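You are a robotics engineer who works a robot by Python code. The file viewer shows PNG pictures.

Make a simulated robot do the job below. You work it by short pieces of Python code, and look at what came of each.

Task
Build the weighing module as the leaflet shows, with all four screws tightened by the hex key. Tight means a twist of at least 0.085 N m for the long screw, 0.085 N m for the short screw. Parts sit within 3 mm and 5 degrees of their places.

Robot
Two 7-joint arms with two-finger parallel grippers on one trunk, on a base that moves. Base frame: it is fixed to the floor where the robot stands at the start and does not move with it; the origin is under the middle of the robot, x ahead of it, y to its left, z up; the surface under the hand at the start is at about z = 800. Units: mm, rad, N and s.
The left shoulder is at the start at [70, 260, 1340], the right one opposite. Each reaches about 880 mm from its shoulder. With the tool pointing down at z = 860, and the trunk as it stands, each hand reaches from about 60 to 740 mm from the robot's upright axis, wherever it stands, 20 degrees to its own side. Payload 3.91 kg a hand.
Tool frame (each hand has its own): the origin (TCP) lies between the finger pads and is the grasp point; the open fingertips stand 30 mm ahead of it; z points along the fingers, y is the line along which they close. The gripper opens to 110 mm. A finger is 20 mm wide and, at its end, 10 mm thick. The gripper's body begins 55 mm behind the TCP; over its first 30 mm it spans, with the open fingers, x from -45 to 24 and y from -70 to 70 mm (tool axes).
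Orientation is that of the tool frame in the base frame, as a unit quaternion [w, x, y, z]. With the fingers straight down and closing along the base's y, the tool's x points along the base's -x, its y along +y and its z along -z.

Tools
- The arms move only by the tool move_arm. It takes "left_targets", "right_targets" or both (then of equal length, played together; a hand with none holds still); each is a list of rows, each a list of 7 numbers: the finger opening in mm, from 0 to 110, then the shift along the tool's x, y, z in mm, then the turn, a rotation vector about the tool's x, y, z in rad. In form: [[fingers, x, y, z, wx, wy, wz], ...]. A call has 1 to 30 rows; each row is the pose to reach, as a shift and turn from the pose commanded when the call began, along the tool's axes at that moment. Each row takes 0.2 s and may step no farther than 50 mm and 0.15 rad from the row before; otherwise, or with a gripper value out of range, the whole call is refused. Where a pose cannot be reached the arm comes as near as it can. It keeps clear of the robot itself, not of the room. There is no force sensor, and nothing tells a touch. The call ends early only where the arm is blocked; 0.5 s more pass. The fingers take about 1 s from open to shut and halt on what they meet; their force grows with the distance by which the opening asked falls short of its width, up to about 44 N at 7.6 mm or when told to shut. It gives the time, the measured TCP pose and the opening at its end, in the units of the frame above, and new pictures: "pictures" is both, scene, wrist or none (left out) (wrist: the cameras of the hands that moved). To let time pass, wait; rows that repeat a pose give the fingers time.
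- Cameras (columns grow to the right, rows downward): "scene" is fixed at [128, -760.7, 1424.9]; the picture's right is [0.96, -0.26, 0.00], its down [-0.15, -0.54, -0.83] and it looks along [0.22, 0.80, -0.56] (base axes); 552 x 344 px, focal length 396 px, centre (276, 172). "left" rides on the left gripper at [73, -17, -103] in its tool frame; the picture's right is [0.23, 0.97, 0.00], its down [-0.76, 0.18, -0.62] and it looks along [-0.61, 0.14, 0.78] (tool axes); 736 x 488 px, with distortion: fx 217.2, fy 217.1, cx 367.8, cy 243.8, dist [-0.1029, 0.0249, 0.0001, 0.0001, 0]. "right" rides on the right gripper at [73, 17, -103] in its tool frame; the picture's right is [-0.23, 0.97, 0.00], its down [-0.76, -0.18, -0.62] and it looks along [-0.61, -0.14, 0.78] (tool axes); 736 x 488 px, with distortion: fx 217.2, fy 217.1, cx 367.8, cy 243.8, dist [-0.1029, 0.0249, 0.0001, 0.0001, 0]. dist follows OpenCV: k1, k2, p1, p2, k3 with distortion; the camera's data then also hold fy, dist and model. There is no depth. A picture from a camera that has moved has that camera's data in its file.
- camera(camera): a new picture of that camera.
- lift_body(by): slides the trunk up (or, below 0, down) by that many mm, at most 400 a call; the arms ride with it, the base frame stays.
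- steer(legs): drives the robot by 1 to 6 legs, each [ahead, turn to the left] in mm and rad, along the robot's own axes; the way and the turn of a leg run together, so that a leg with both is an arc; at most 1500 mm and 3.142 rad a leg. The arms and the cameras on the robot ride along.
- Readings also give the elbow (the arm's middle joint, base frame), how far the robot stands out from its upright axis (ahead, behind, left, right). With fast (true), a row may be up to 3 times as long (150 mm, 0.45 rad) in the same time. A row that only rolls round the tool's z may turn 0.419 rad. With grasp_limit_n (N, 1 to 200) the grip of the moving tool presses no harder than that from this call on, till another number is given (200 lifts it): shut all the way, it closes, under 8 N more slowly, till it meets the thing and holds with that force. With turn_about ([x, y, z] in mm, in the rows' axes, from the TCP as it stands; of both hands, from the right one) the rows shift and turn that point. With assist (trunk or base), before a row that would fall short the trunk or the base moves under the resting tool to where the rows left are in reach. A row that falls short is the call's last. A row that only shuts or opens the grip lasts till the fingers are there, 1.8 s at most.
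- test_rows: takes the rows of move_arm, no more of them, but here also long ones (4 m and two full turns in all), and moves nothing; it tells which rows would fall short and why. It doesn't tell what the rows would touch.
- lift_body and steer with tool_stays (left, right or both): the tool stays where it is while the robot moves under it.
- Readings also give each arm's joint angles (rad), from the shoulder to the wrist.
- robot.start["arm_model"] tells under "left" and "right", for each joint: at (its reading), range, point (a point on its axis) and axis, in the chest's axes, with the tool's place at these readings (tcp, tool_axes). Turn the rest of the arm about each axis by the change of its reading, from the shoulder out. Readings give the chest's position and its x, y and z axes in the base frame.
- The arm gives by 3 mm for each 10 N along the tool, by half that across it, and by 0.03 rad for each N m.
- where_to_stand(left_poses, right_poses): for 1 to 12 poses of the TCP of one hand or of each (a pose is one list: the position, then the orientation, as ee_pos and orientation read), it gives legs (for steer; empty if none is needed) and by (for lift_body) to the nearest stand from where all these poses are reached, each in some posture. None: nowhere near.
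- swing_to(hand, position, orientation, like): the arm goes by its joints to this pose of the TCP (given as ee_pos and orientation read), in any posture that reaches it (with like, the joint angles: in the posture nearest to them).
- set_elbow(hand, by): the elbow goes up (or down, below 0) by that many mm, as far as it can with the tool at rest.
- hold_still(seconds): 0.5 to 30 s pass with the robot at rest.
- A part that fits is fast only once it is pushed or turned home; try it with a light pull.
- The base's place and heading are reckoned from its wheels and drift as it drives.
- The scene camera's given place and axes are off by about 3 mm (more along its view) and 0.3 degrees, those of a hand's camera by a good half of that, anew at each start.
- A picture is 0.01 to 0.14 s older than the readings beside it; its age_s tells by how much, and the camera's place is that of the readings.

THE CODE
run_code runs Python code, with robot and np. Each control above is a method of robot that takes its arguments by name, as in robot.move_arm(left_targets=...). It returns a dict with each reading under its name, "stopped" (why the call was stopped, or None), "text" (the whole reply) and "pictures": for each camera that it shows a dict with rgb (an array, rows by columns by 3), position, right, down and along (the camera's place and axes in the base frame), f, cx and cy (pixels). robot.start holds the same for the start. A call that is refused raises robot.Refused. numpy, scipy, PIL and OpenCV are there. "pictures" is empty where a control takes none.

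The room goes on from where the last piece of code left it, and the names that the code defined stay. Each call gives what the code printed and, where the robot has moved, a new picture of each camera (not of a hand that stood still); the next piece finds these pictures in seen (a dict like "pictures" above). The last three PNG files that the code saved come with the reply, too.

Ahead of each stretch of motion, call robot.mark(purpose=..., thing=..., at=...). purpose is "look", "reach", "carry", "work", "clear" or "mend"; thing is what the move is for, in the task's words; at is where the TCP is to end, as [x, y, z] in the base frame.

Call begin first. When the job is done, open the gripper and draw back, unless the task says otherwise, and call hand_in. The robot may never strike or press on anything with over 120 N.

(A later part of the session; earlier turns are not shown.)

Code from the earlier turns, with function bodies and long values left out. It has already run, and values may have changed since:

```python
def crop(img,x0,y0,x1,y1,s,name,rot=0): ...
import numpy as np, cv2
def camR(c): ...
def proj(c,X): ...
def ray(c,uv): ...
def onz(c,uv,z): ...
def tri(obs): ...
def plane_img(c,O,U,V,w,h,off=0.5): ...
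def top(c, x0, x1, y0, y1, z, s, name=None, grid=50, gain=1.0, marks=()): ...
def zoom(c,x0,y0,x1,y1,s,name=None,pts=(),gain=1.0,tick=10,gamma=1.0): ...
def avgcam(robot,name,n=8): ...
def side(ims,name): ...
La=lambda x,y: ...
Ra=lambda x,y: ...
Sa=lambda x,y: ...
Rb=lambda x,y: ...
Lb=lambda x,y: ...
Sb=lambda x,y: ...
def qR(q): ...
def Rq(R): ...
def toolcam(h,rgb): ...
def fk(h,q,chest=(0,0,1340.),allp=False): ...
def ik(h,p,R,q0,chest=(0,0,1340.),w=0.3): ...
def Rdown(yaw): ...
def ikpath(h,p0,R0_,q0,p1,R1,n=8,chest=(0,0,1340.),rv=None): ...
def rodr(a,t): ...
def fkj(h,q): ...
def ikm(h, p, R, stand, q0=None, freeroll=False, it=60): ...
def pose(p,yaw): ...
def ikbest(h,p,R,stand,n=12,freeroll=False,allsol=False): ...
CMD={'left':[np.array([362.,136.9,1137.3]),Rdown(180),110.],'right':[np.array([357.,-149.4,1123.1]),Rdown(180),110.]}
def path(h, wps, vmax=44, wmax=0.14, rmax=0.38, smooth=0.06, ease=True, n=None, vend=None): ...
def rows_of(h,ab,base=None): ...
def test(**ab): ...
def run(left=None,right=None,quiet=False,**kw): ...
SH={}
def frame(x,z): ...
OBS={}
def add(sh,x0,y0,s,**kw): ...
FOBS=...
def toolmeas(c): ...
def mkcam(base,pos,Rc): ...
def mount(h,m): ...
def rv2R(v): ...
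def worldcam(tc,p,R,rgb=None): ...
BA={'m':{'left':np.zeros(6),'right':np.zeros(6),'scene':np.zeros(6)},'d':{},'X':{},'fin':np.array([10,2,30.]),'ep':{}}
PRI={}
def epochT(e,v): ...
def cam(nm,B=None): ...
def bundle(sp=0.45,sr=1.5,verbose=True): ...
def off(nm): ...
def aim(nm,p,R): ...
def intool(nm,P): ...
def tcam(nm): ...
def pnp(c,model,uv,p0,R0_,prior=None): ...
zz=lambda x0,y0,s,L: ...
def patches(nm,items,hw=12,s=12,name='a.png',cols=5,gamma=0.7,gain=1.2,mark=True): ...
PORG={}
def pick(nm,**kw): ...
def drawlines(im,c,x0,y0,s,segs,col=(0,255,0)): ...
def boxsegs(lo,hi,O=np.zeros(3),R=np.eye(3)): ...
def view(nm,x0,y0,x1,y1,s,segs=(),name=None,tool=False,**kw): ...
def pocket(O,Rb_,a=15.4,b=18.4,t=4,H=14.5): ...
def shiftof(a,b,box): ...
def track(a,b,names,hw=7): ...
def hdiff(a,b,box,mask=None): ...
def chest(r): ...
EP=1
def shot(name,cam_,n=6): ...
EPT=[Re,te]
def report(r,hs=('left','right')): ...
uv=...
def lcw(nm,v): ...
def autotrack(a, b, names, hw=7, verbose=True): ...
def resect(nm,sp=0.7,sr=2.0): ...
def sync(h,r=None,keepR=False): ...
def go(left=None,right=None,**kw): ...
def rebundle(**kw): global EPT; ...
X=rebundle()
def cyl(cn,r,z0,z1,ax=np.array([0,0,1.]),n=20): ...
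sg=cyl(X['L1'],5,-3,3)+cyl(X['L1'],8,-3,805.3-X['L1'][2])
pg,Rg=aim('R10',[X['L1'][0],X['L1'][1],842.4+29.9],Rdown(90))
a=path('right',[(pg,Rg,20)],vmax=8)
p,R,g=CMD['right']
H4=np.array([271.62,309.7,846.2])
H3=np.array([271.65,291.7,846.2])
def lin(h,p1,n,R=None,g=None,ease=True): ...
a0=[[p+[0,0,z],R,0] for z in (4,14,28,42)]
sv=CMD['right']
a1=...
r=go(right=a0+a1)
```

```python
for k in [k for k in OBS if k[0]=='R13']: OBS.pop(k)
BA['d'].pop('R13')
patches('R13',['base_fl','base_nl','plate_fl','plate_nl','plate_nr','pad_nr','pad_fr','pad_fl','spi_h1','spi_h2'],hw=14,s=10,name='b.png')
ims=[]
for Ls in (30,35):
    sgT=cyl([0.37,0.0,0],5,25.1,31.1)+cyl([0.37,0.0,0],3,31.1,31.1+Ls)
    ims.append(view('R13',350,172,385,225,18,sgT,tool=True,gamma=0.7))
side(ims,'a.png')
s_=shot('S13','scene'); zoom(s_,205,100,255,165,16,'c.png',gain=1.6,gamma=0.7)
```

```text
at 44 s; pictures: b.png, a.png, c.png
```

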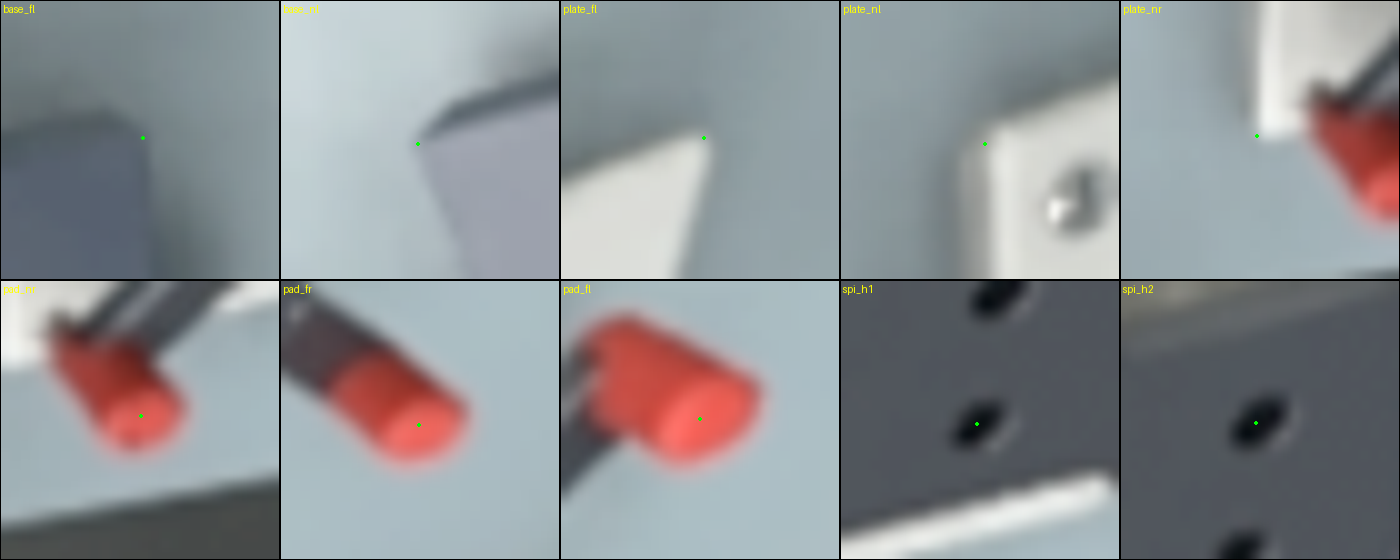

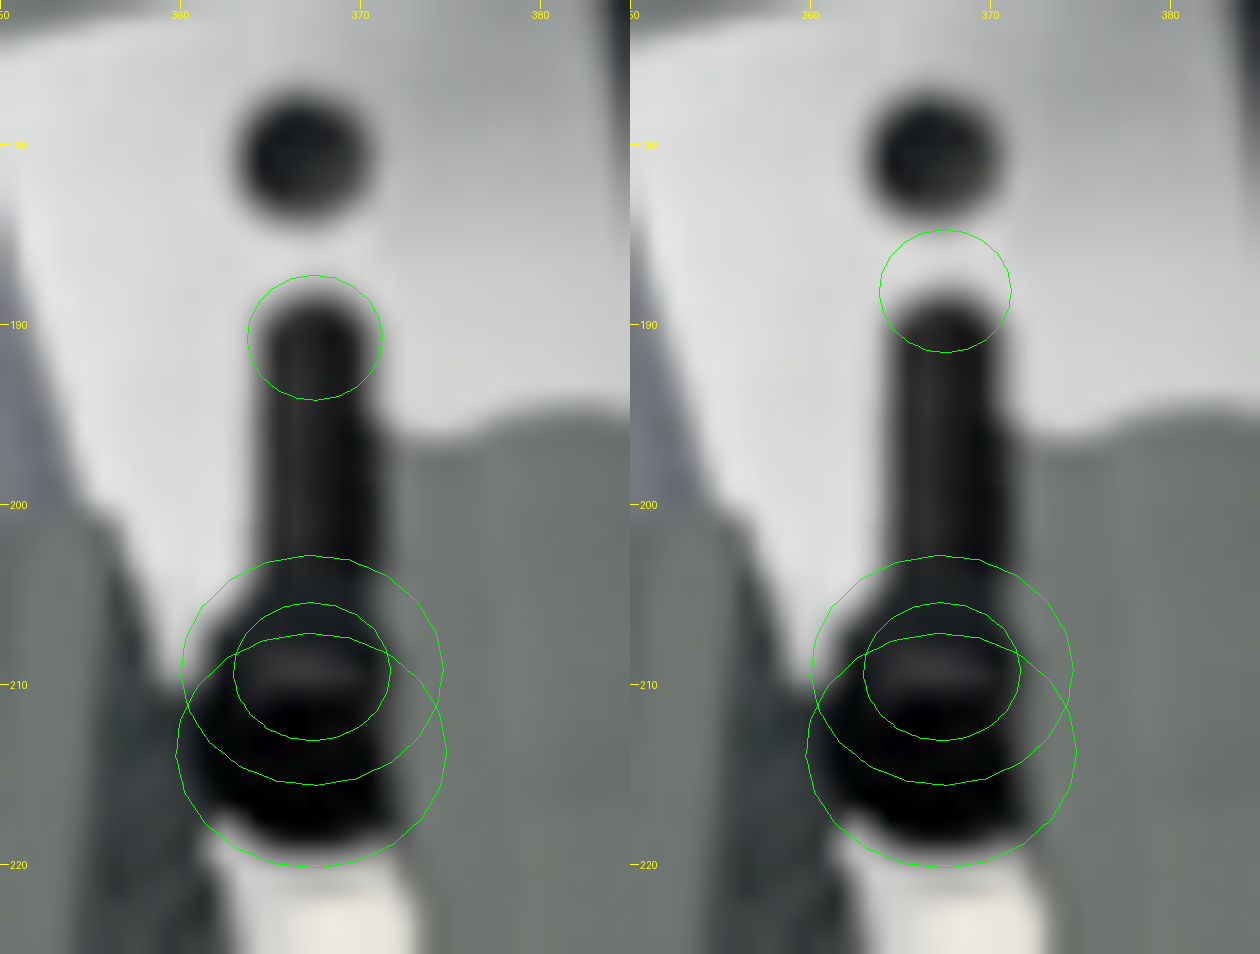

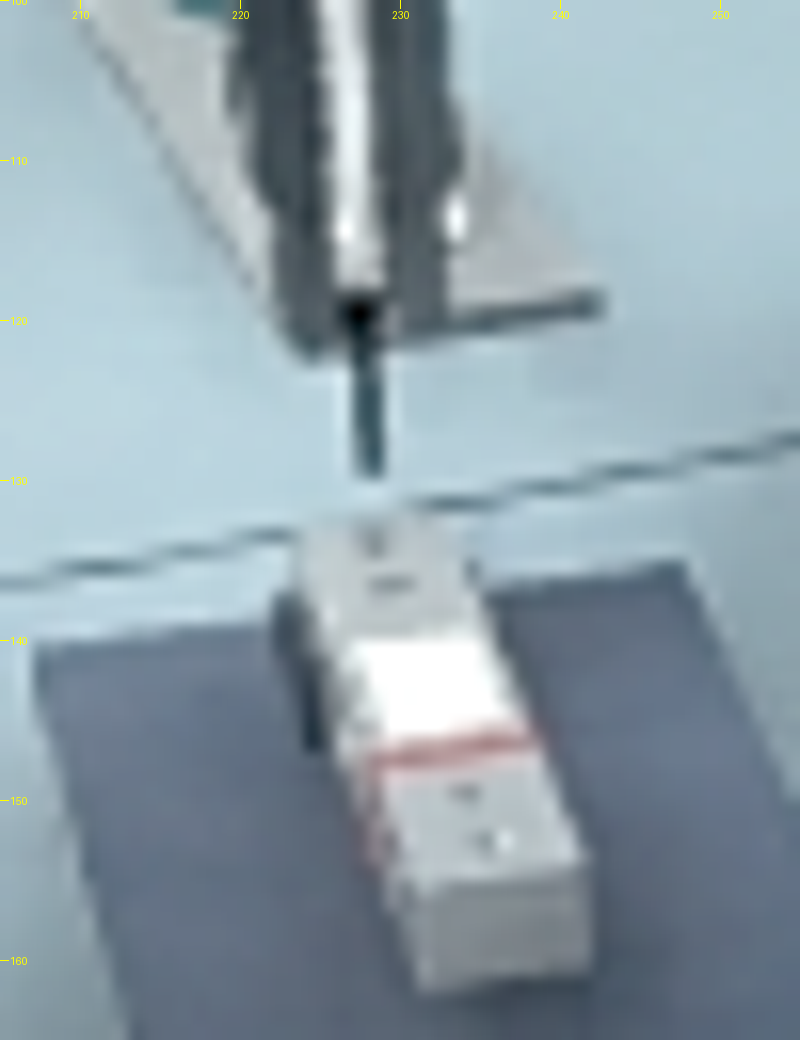

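```python
pick('R13',base_fl=(146,141),base_nl=(418,145),plate_fl=(711,130),plate_nl=(990,128),plate_nr=(1260,141),pad_nr=(143,420),pad_fr=(421,428),pad_fl=(706,419),spi_h1=(979,425),spi_h2=(1260,423))
OBS[('R13','H4')]=(350+303/18,172+158/18)
c=tcam('R4')
for nm in ('R7',):
    d8,_=shiftof('R4','R7',(330,135,365,160))
# load cell top features as they lie after the release (picture R8)
autotrack('R7','R8',['base_fl','base_nl','pad_nr','pad_fr','spi_h1','spi_h2'])
for k,u0,bx in (('H4',uv[2],(333,135,358,160)),('H3',uv[3],(343,168,367,192)),('LCa',uv[0],(305,128,322,146)),('LCb',uv[1],(362,112,380,130))):
    d8,cc=shiftof('R7','R8',bx); OBS[('R8',k)]=tuple(np.array(u0)+d8); print(k,d8,cc)
add('R13',335-70,160,10,LCa=(826,151),LCb=(1177,66))
for k in ('H4','H3','LCa','LCb'): PRI[k]=(np.array([272,300,846.0]),np.array([100,100,0.4]))
X=rebundle()
for k in ('H4','H3','LCa','LCb','spc_h1','spc_h2'): print(k,X[k])
print(off('R13')[0],off('R13')[1]*1000)
tipuv=(367.6,191.3)
def tiptool(nm,uv,z):
    c=tcam(nm); return onz(c,uv,z)
for z in (60,61,62,63,64,66): print(z,tiptool('R13',tipuv,z))
print(intool('R13',X['H4']))
```

```text
base_fl [-0.4  0.4] 0.993; base_nl [0.2 0.2] 0.997; pad_nr [ 0.3 -0.2] 0.998; pad_fr [ 0.5 -0.2] 0.998; spi_h1 [ 0.4 -0.2] 0.985; spi_h2 [ 0.3 -0.3] 0.988; 
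H4 [2.7  0.56] 0.9973399890870892
H3 [ 2.23 -0.27] 0.9810726789928
LCa [3.35 0.66] 0.9958493679504156
LCb [2.22 1.33] 0.9973087019538406
L0 rms 0.24 []
L1 rms 0.28 []
L10 rms 0.14 []
L11 rms 0.26 []
L2 rms 0.26 [('pk_frb', [-0.8, 0.6])]
L4 rms 0.23 []
L5 rms 0.15 []
R0 rms 0.19 []
R1 rms 0.07 []
R10 rms 0.12 []
R11 rms 0.13 []
R13 rms 0.20 []
R3 rms 0.20 []
R4 rms 0.12 []
R5 rms 0.10 []
R7 rms 0.06 []
R8 rms 0.11 []
S0 rms 0.21 []
fingers [[-0.0, -0.1], [-0.5, -1.0], [-0.1, 0.0], [0.0, 0.1], [-0.2, 0.0], [0.1, 0.4], [0.3, 0.4], [0.4, 0.1], [-0.1, -1.1], [-0.2, -1.5], [-0.2, -0.2], [0.1, -0.0], [0.0, 0.1], [0.5, -0.1], [0.0, 0.4], [-0.5, 0.3], [1.1, 0.7], [0.1, 0.1], [0.0, 0.3], [-0.3, 0.9], [0.0, 0.0], [-0.4, -0.3]]
{'left': array([-1.87, -1.71,  1.14,  1.35, -1.1 ,  0.78]), 'right': array([-0.57,  0.6 ,  2.81,  1.91,  3.79,  1.3 ]), 'scene': array([ 2.18,  2.71, -1.2 , -0.02,  1.39, -0.3 ])} [ 9.56  0.94 29.71] {1: array([-0.39,  0.5 , -3.67])}
H4 [271.8  309.47 845.96]
H3 [271.99 291.59 846.  ]
LCa [256.91 318.1  845.96]
LCb [287.01 318.25 845.9 ]
spc_h1 [271.77 291.41 824.16]
spc_h2 [271.76 309.3  824.39]
[ 1.34 -0.83 -1.83] [-1.61  0.93 -1.69]
60 [ 0.36  0.08 60.  ]
61 [-0.09 -0.03 61.  ]
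62 [-0.54 -0.13 62.  ]
63 [-0.99 -0.24 63.  ]
64 [-1.43 -0.35 64.  ]
66 [-2.33 -0.57 66.  ]
[ 1.69 -0.14 78.42]
at 44 s; pictures: none, as the robot has not moved
```

```python
def blob(img,uv,rad,dark=True,it=4):
    # centroid of a round dark spot
    G=cv2.cvtColor(img,cv2.COLOR_RGB2GRAY).astype(float); u,v=uv
    for _ in range(it):
        R_=int(rad+4); yy,xx=np.mgrid[int(v)-R_:int(v)+R_+1,int(u)-R_:int(u)+R_+1]; W=G[yy,xx]; d=np.hypot(xx+.5-u,yy+.5-v)
        hi=np.median(W[(d>rad+1)&(d<rad+3)]); lo=np.percentile(W[d<rad*0.7],70); w=np.clip((hi-W)/(hi-lo+1e-6)*1.6-0.3,0,1)*(d<rad+1.5)
        u,v=(w*(xx+.5)).sum()/w.sum(),(w*(yy+.5)).sum()/w.sum()
    return u,v
tip=np.array([0.0,0.0,61.0])
p,R,g=CMD['right']; d=intool('R13',X['H4'])-tip; tgt=p+cam('R13')['tR']@(d-[0,0,1.5])
r=go(right=lin('right',tgt,4)); shot('R14','right')
LM=['base_fl','base_nl','plate_fl','plate_nl','plate_nr','pad_nr','pad_fr','pad_fl','spi_h1','spi_h2','LCa','LCb']
autotrack('R13','R14',LM); resect('R14'); print(intool('R14',X['H4'])-tip)
side([view('R14',350,172,385,225,18,cyl(X['H4'],3.3,0,0),gamma=0.7),view('R14',350,172,385,225,18,(),gamma=0.5)],'a.png')
```

```text
right t=45.5 pos [270.94 307.8  909.7 ] dev [ 0.43 -2.42 -0.58] rot(mrad) [-2.7  0.1 -1.2] grip 8.9 q [ 1.38 -0.18 -1.95  1.51 -1.22 -0.16 -0.73] chest z 1339.3
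base_fl [2. 1.] 0.99; base_nl [1.4 0.7] 0.989; plate_fl [3.5 0. ] 0.997; plate_nl [2.7 0.3] 0.996; plate_nr [1.5 0.5] 0.939; pad_nr [ 10.3 -10.5] 0.567; pad_fr [1.6 1.1] 0.998; pad_fl [2.3 0.9] 0.994; spi_h1 [1.6 0.8] 0.977; spi_h2 [1.8 0.9] 0.99; LCa [1.6 0.8] 0.99; LCb [ 1.7 -0.2] 0.992; 
R14 n 11 rms 0.26 d [-1.18  0.53 -0.79  0.57  1.65  0.19] off [-0.9  -1.3  -0.63] [-0.5  1.7 -1.7]
[0.39 2.29 2.69]
at 46 s; pictures: scene, right, a.png
```

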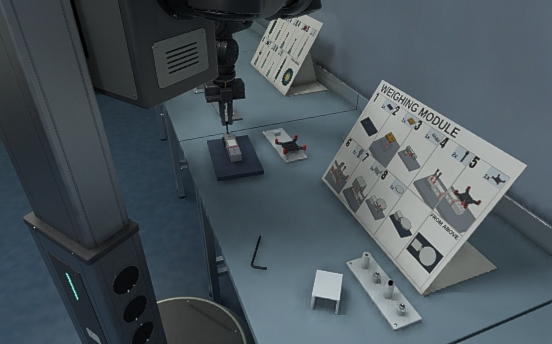

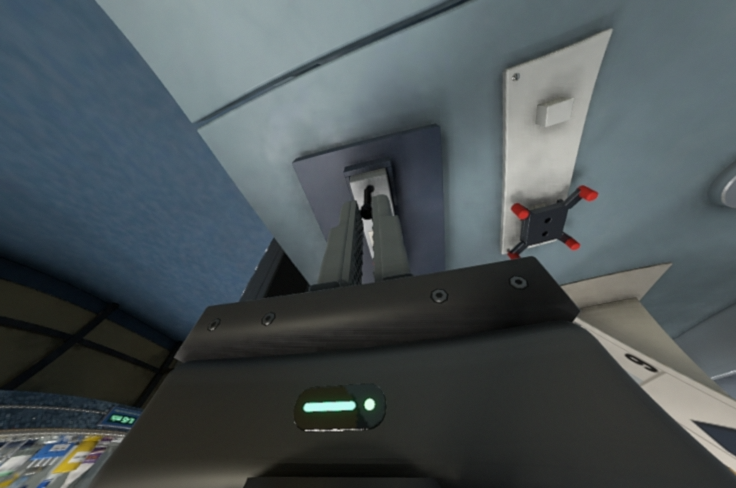

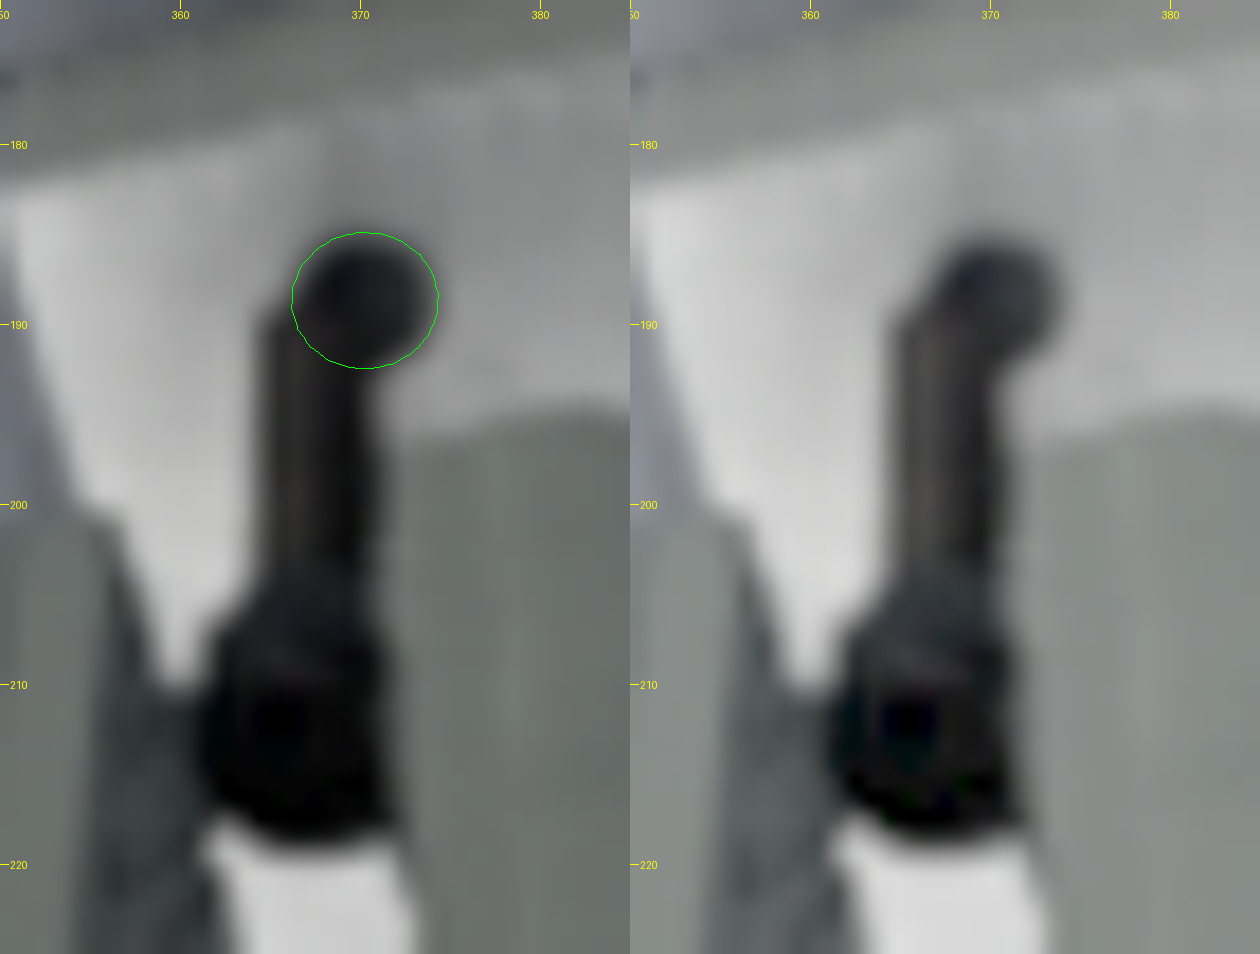

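```python
p,R,g=CMD['right']; d=intool('R14',X['H4'])-tip; tgt=p+cam('R14')['tR']@(d-[0,0.2,0.4])
r=go(right=[[p+(tgt-p)*[1,1,0.3],R,0],[tgt,R,0]]); shot('R15','right')
LM=['base_fl','base_nl','plate_fl','plate_nl','pad_fr','pad_fl','spi_h1','spi_h2','LCa','LCb']
autotrack('R14','R15',LM); resect('R15'); print(intool('R15',X['H4'])-tip)
side([view('R15',350,172,385,225,18,cyl(X['H4'],3.3,0,0),gamma=0.7),view('R15',350,172,385,225,18,(),gamma=0.5)],'a.png')
```

```text
right t=46.2 pos [270.95 309.9  906.6 ] dev [-1.65 -0.72 -1.39] rot(mrad) [-2.7  0.1 -1.2] grip 8.9 q [ 1.38 -0.18 -1.95  1.5  -1.21 -0.16 -0.74] chest z 1339.3
base_fl [0.4 1.2] 0.992; base_nl [0.6 1. ] 0.995; plate_fl [0.2 1.5] 0.997; plate_nl [0.8 1. ] 0.995; pad_fr [0.3 1.1] 0.997; pad_fl [0.6 1. ] 0.996; spi_h1 [0.3 0.6] 0.985; spi_h2 [0.4 0.9] 0.994; LCa [0.3 0.6] 0.992; LCb [ 0.5 -0.3] 0.994; 
R15 n 10 rms 0.29 d [-0.17  0.49 -0.27  1.62  0.96  0.68] off [-1.7  -0.31 -0.91] [-0.8  2.1 -1.5]
[-0.97  1.02  0.12]
at 46 s; pictures: scene, a.png
```

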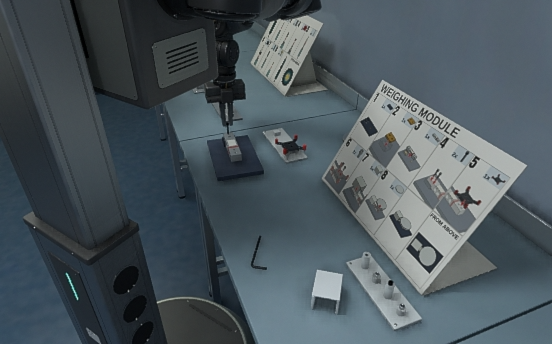

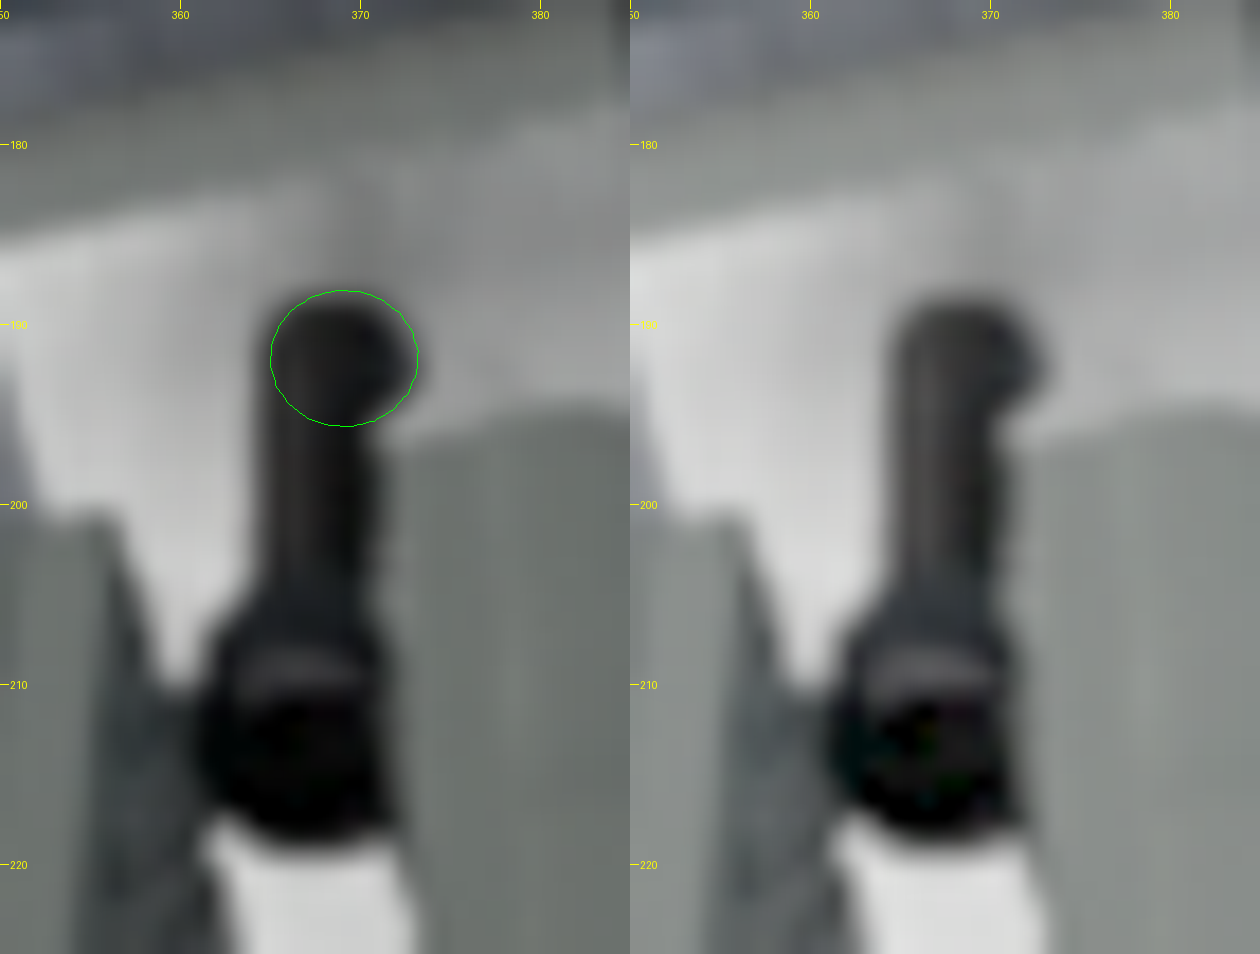

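```python
p,R,g=CMD['right']; tgt=p+R@np.array([-0.9,1.0,0])
r=go(right=[[tgt,R,0],[tgt+[0,0,-1.5],R,0],[tgt+[0,0,-4],R,0]]); shot('R16','right')
autotrack('R14','R16',LM); resect('R16'); print(intool('R16',X['H4'])-tip)
side([view('R16',350,172,385,225,18,cyl(X['H4'],3.3,0,0),gamma=0.7),view('R16',350,172,385,225,18,(),gamma=0.5)],'a.png')
```

```text
right t=47.1 pos [272.15 310.2  903.3 ] dev [-1.45  0.47 -0.69] rot(mrad) [-2.7  0.1 -1.2] grip 8.9 q [ 1.38 -0.18 -1.96  1.49 -1.21 -0.16 -0.75] chest z 1339.3
base_fl [0.4 0.2] 0.994; base_nl [ 1. -0.] 0.992; plate_fl [-0.3  0.5] 0.997; plate_nl [ 0.4 -0.2] 0.997; pad_fr [ 0.1 -0.1] 0.998; pad_fl [ 0.2 -0.2] 0.996; spi_h1 [ 0.4 -0.5] 0.985; spi_h2 [ 0.1 -0.3] 0.982; LCa [ 1.1 -0.5] 0.991; LCb [ 1.  -1.6] 0.995; 
R16 n 10 rms 0.33 d [-0.64  0.05  0.67  1.27 -0.01  0.13] off [-0.66  0.77  0.19] [-1.5  0.9 -2.1]
[-1.1  -1.1  -2.78]
at 47 s; pictures: scene, a.png
```

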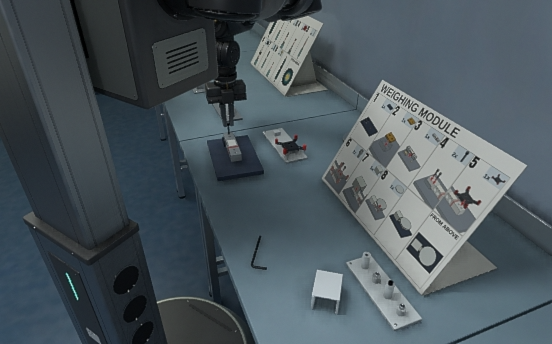

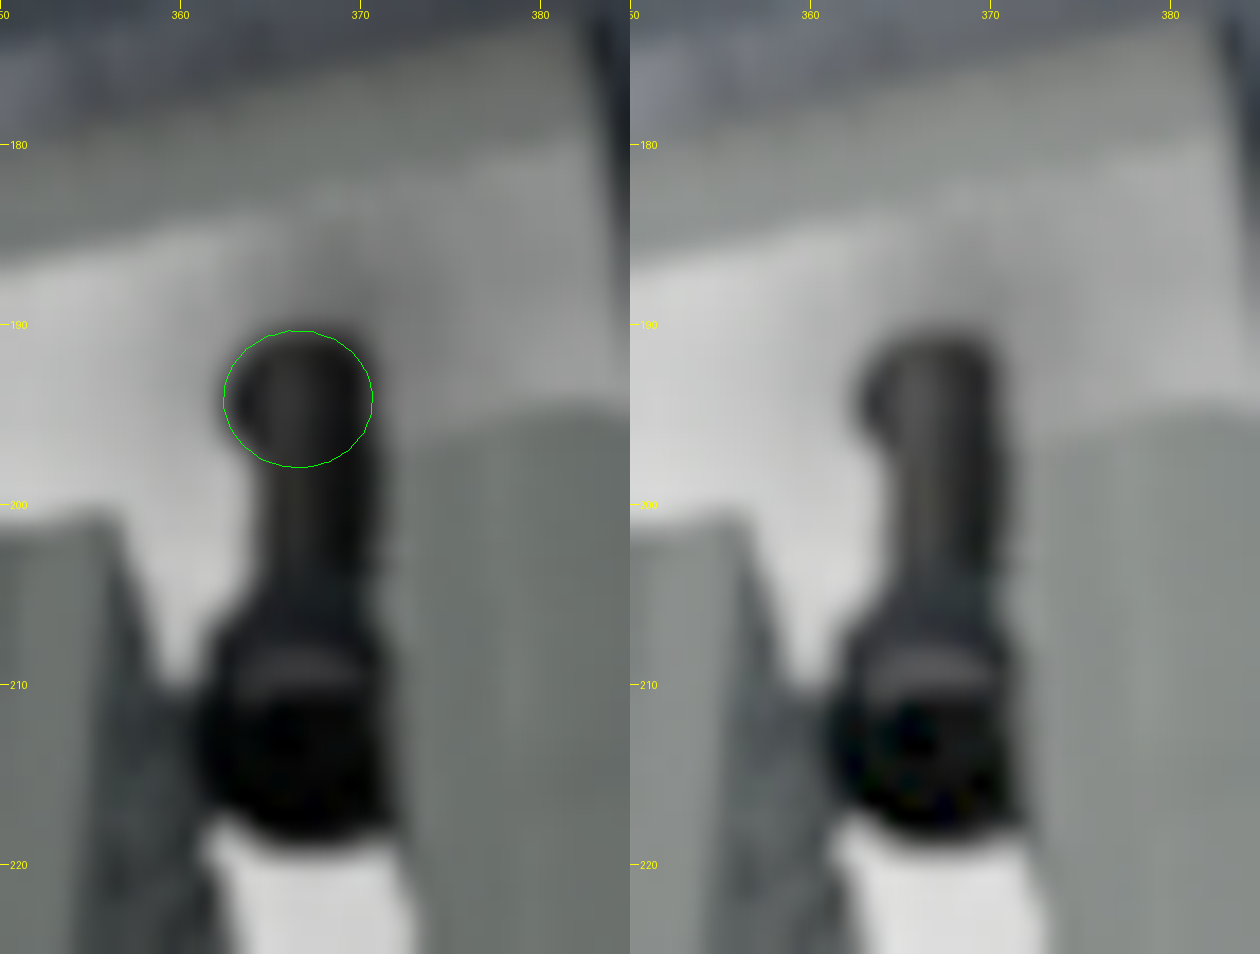

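```python
p,R,g=CMD['right']; tgt=p+R@np.array([-0.7,-0.6,0])
r=go(right=[[tgt+[0,0,-z],R,0] for z in (1,4,8,12,16,18)]); shot('R17','right')
autotrack('R16','R17',LM); resect('R17'); print(intool('R17',X['H4'])-tip)
side([view('R17',345,172,390,230,15,cyl(X['H4'],3.3,0,0),gamma=0.7),view('R17',345,172,390,230,15,(),gamma=0.5)],'a.png')
```

```text
right t=48.6 pos [273.05 308.7  884.6 ] dev [ 0.04 -0.33 -1.38] rot(mrad) [-1.3  1.5 -1.2] grip 8.9 q [ 1.34 -0.18 -1.98  1.45 -1.18 -0.18 -0.78] chest z 1339.3
base_fl [0.6 0.5] 0.993; base_nl [1.4 0.3] 0.997; plate_fl [0.6 0.5] 0.996; plate_nl [ 1.  -0.2] 0.991; pad_fr [0.5 0.4] 0.997; pad_fl [0.8 0.3] 0.993; spi_h1 [ 0.4 -0.2] 0.989; spi_h2 [0.5 0.1] 0.992; LCa [ 1.5 -1.4] 0.872; LCb [ 1.5 -2.9] 0.979; 
R17 n 9 rms 0.74 d [-0.64  0.25  0.31  1.11  0.86  0.03] off [-0.29 -0.16 -1.05] [-0.4  2.1 -2.2]
[  0.51  -0.84 -22.02]
at 49 s; pictures: scene, right, a.png
```

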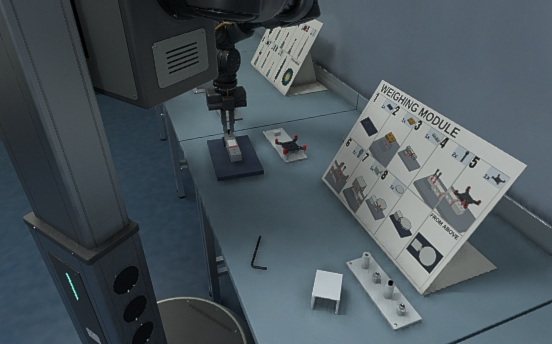

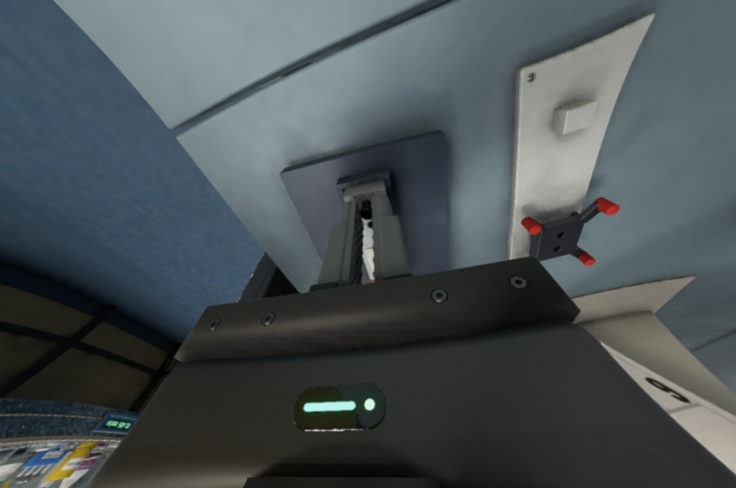

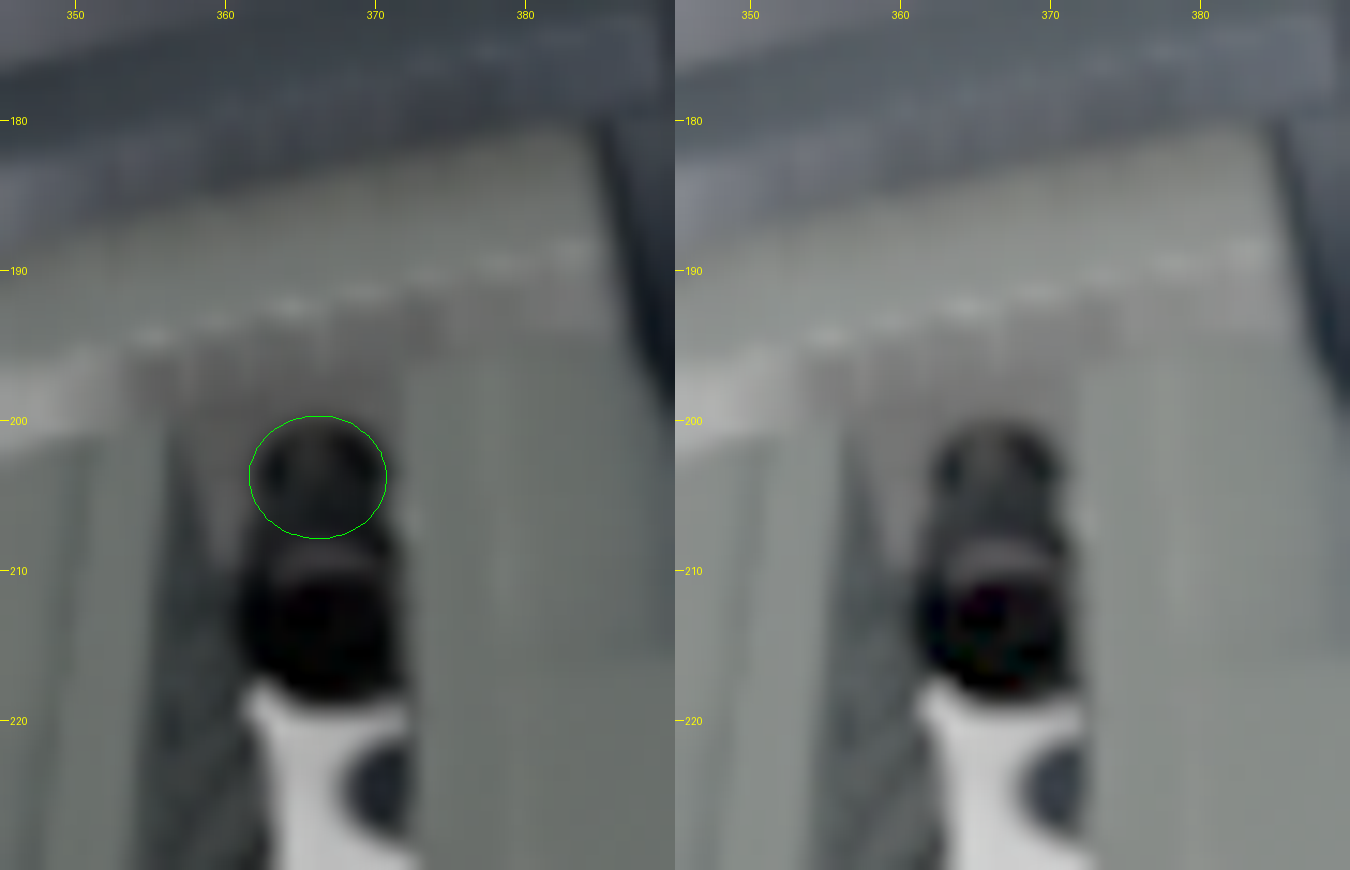

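```python
for k in ('LCa','LCb'):
    for nm in ('R14','R15','R16','R17'): OBS.pop((nm,k),None)
LM=['base_fl','base_nl','plate_fl','plate_nl','pad_fr','pad_fl','spi_h1','spi_h2']
resect('R17'); print(intool('R17',X['H4'])-tip)
p,R,g=CMD['right']; tgt=p+R@np.array([0.2,-0.3,0])
r=go(right=[[tgt+[0,0,-z],R,0] for z in (2.5,5,6.8)]); shot('R18','right')
autotrack('R17','R18',LM); resect('R18'); print(intool('R18',X['H4'])-tip)
side([view('R18',345,172,390,230,15,cyl(X['H4'],3.3,0,0),gamma=0.7),view('R18',345,172,390,230,15,(),gamma=0.5)],'a.png')
```

```text
R17 n 8 rms 0.25 d [-0.59  0.39  0.23  0.56  0.78 -0.52] off [-0.24 -0.01 -1.14] [-0.9  2.1 -2.7]
[  0.38  -0.89 -22.11]
right t=49.4 pos [272.54 308.2  880.2 ] dev [-0.16 -1.03  1.01] rot(mrad) [-2.7  3.   1.6] grip 8.9 q [ 1.33 -0.19 -1.99  1.44 -1.17 -0.18 -0.79] chest z 1339.5
base_fl [0.9 0.5] 0.989; base_nl [1.9 0.3] 0.997; plate_nl [0.2 0.4] 0.994; pad_fr [0.5 0. ] 0.996; pad_fl [ 0.8 -0.1] 0.995; spi_h1 [ 0.5 -0.4] 0.984; spi_h2 [ 0.4 -0.1] 0.99; 
R18 n 7 rms 0.20 d [-0.71  0.55  0.64  0.8   1.14 -1.45] off [-0.48 -0.41  2.04] [-1.3  2.6 -1.4]
[  0.6   -0.33 -25.73]
at 49 s; pictures: scene, right, a.png
```

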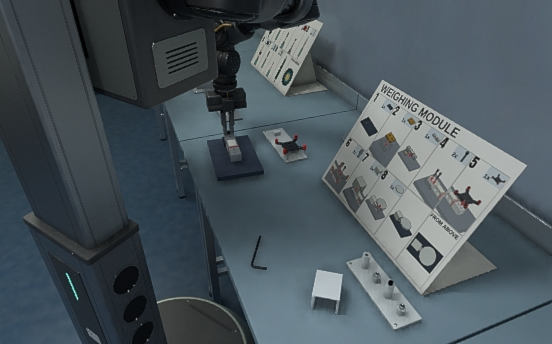

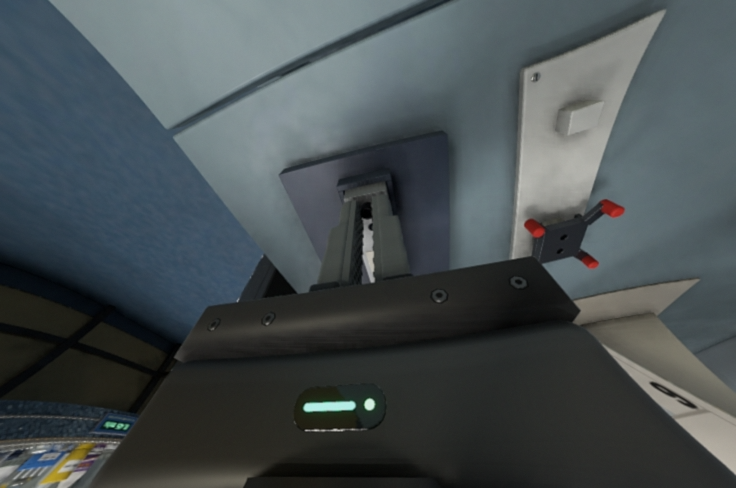

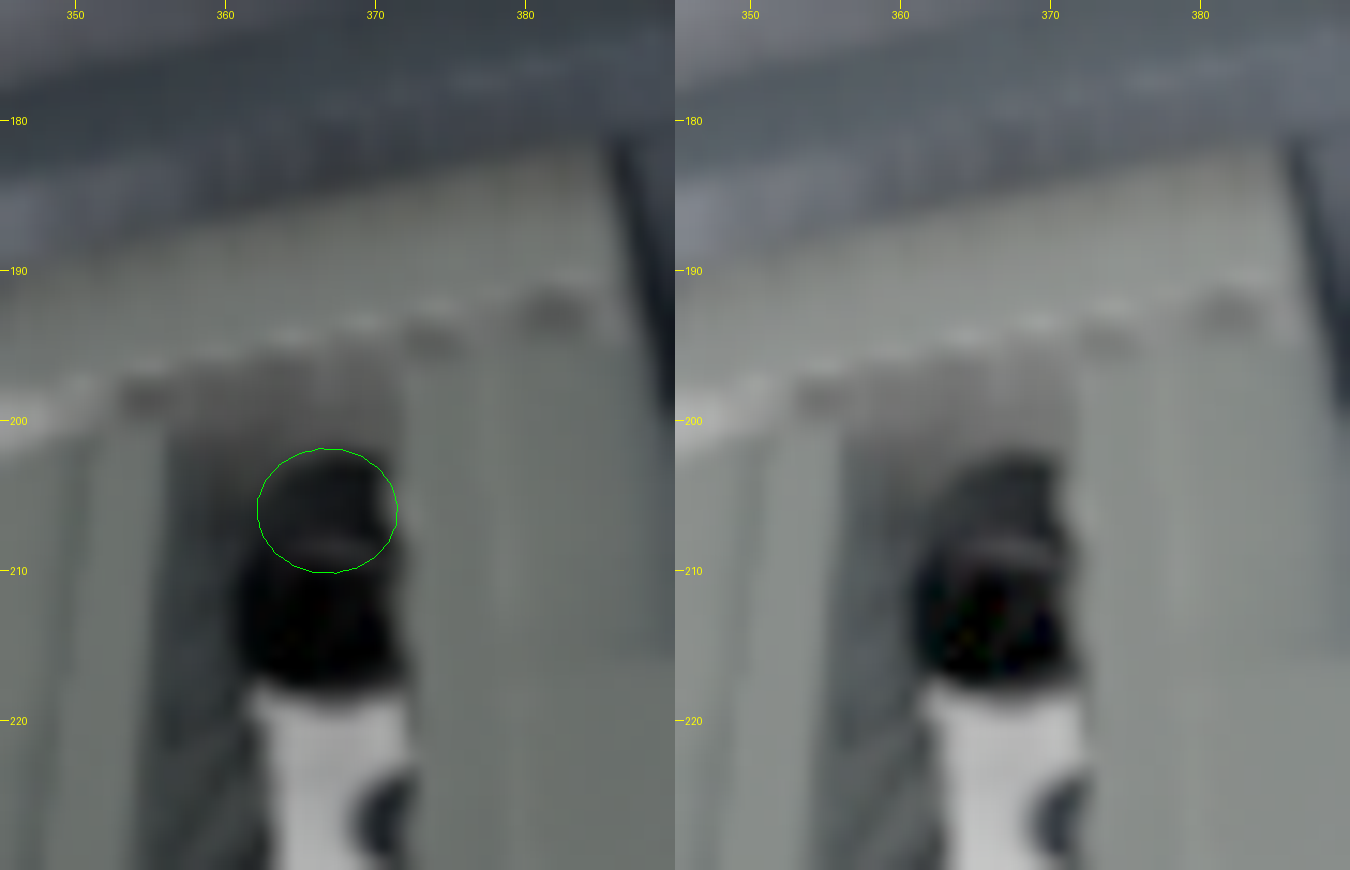

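```python
p,R,g=CMD['right']
robot.mark(purpose='clear',thing='long screw',at=[272,309,915])
p1=p+[0,0,2.2]
r=run(right=[[p1,R,0],[p1,R,22]]); shot('R19','right')
autotrack('R18','R19',LM); resect('R19')
hd=X['H4']+[0,0,4.2]
view('R19',345,172,390,230,15,cyl(hd,5,0,6),'c.png',gamma=0.5)
pL=X['L2']+[0,0,30-3+14]
robot.mark(purpose='reach',thing='long screw',at=[float(x) for x in X['L2']+[0,0,27]])
a=path('right',[(p1+[0,0,30],R,22),([305,265,918],R,22),([400,130,915],R,22),([450,-60,912],R,22),(pL+[-3,50,22]+[0.4,-0.5,1.3],R,22),(pL+[0.4,-0.5,1.3],R,22)],vmax=42,rmax=0.14)
r=go(right=a); shot('R20','right')
patches('R20',['rack_nl','rack_fl','rack_nr','rack_fr','cov_nl','cov_fl','cov_fr','cov_nr','S1','L2'],hw=14,s=10,name='b.png')
view('R20',335,165,405,245,12,cyl(X['L2'],5,-3,3)+cyl(X['L2'],8,-3,-3),'a.png',gamma=0.7)
```

```text
right t=50.1 pos [273.25 308.5  880.9 ] dev [ 0.54 -0.73 -0.49] rot(mrad) [-2.7  3.   1.6] grip 22.1 q [ 1.33 -0.18 -1.99  1.45 -1.17 -0.18 -0.78] chest z 1338.9
base_fl [1.3 0.3] 0.998; base_nl [2.  0.3] 0.998; plate_nl [ 1.3 -0.1] 0.997; pad_fr [1.3 0.2] 0.998; pad_fl [ 1.7 -0. ] 0.996; spi_h1 [ 1.1 -0.3] 0.979; spi_h2 [1.2 0. ] 0.995; 
R19 n 7 rms 0.18 d [-0.96  0.41  0.24  0.47  1.63 -1.6 ] off [-0.26 -0.22  0.56] [-2.   3.4 -1.8]
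right t=54.9 pos [ 462.58 -337.    887.1 ] dev [-2.06  1.86  0.06] rot(mrad) [0.2 3.  1.6] grip 22.1 q [ 1.09  1.79 -2.18  2.09 -0.53 -0.36 -2.36] chest z 1337.6
at 55 s; pictures: scene, right, c.png, b.png, a.png
```

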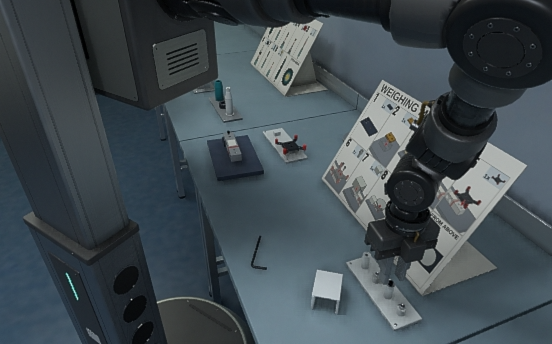

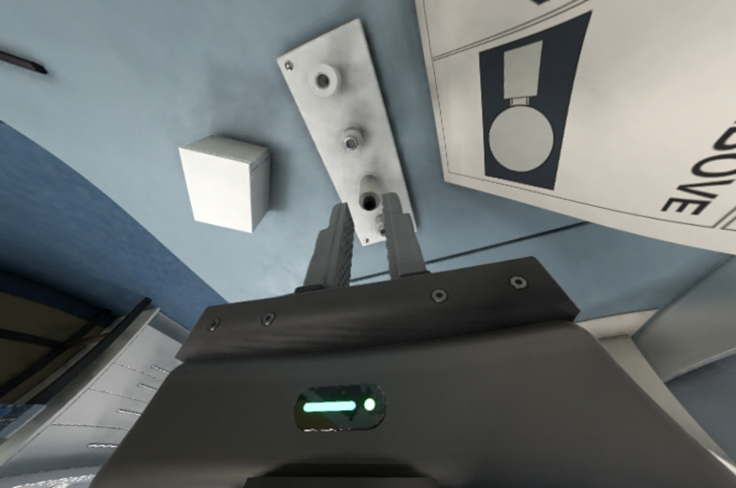

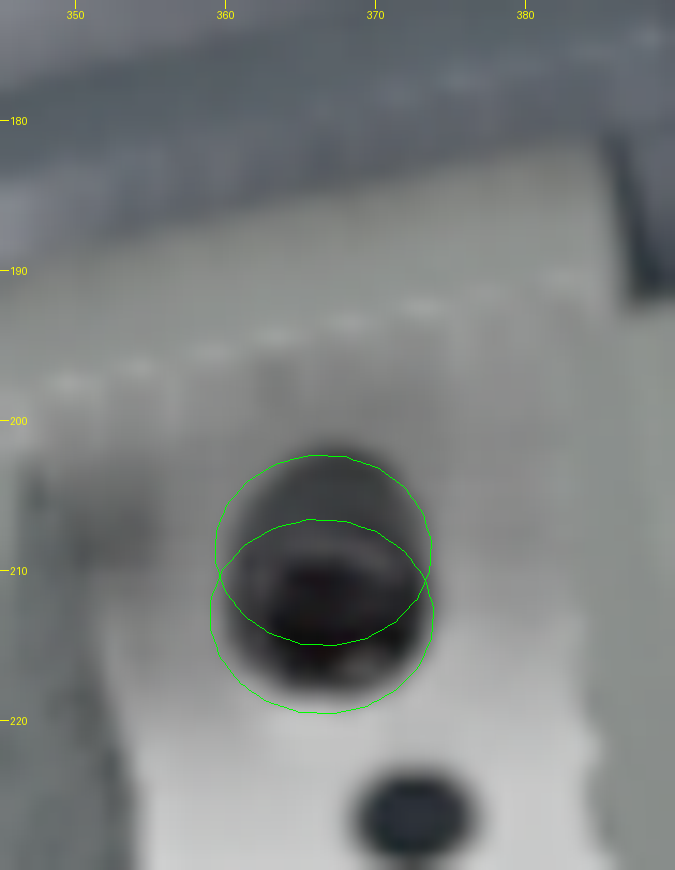

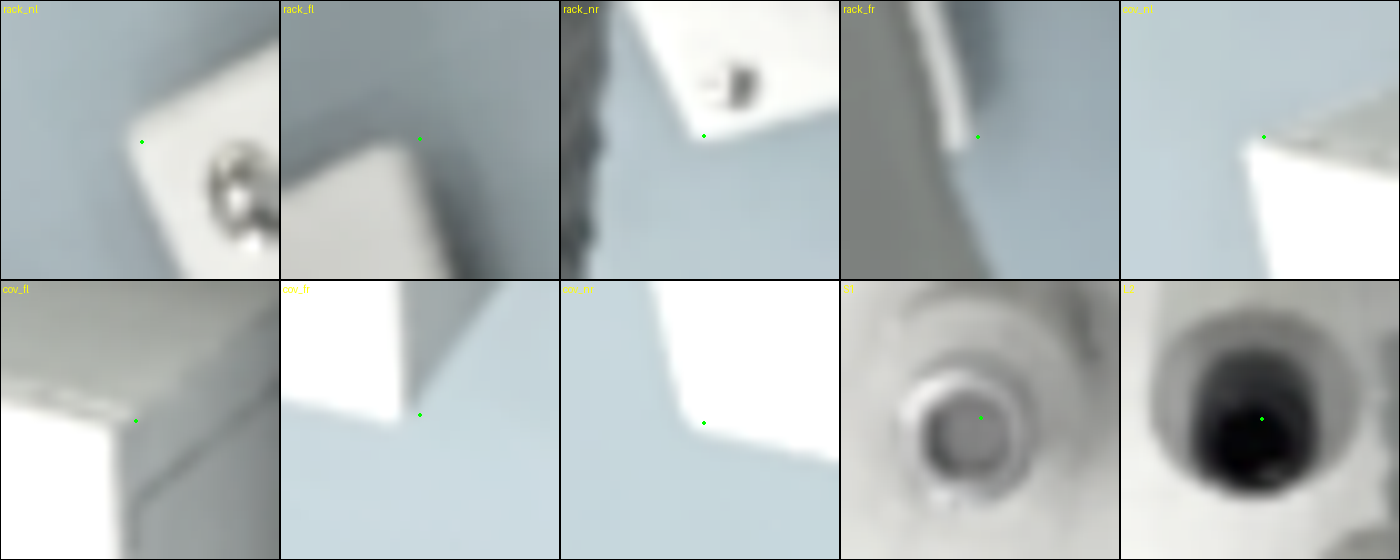

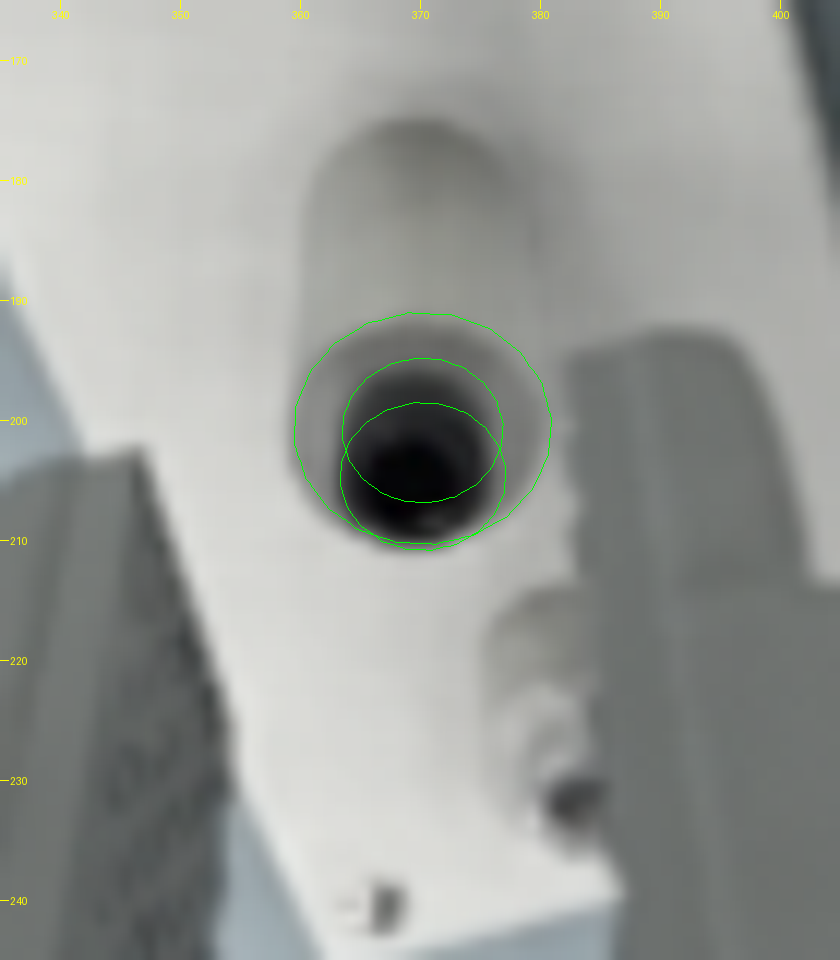

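```python
pick('R20',rack_nl=(123,125),rack_fl=(405,139),rack_nr=(697,145),cov_nl=(1241,143),cov_fl=(116,427),cov_fr=(402,426),cov_nr=(689,428),L2=(1254,423),S1=(970,425))
for k in [k for k in OBS if k[0] in ('R14','R15','R16','R17','R18','R19','R11')]: OBS.pop(k)
X=rebundle(verbose=False); print(X['L2'],X['L1'],X['S1'],X['S2'],off('R20')[0],intool('R20',X['L2']))
pg,Rg=aim('R20',[X['L2'][0],X['L2'][1],X['L2'][2]-3+0.9+29.8],Rdown(90))
r=go(right=lin('right',pg,3,g=20)); shot('R21','right')
RK=['rack_nl','rack_fl','rack_nr','cov_nl','cov_fl','cov_fr','cov_nr']
autotrack('R20','R21',RK); resect('R21'); print(intool('R21',X['L2']))
view('R21',335,165,405,245,12,cyl(X['L2'],5,-3,3)+cyl(X['L2'],8,-3,-3),'a.png',gamma=0.7)
```

```text
[ 464.21 -338.09  845.22] [ 455.56 -258.66  845.31] [ 460.16 -297.99  826.59] [ 468.32 -377.1   826.75] [-1.42  1.6  -0.46] [-0.86  1.16 41.36]
right t=56.8 pos [ 462.47 -339.85  874.1 ] dev [-3.15 -0.17  0.72] rot(mrad) [0.2 3.  1.6] grip 19.7 q [ 1.07  1.74 -2.22  2.05 -0.45 -0.35 -2.37] chest z 1340.9
rack_nl [-1.7  0. ] 0.996; rack_nr [-0.8  0.8] 0.93; cov_nl [-1.6  1.2] 0.989; cov_fl [-1.4  0.9] 0.99; cov_fr [-1.2  0.9] 0.994; cov_nr [-1.3  0.6] 0.998; 
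R21 n 6 rms 0.19 d [ 0.71  0.06 -0.78 -0.54 -0.12 -0.35] off [-2.56  0.5   0.23] [-1.   2.4 -0.2]
[ 1.05  1.21 28.39]
at 57 s; pictures: scene, right, a.png
```

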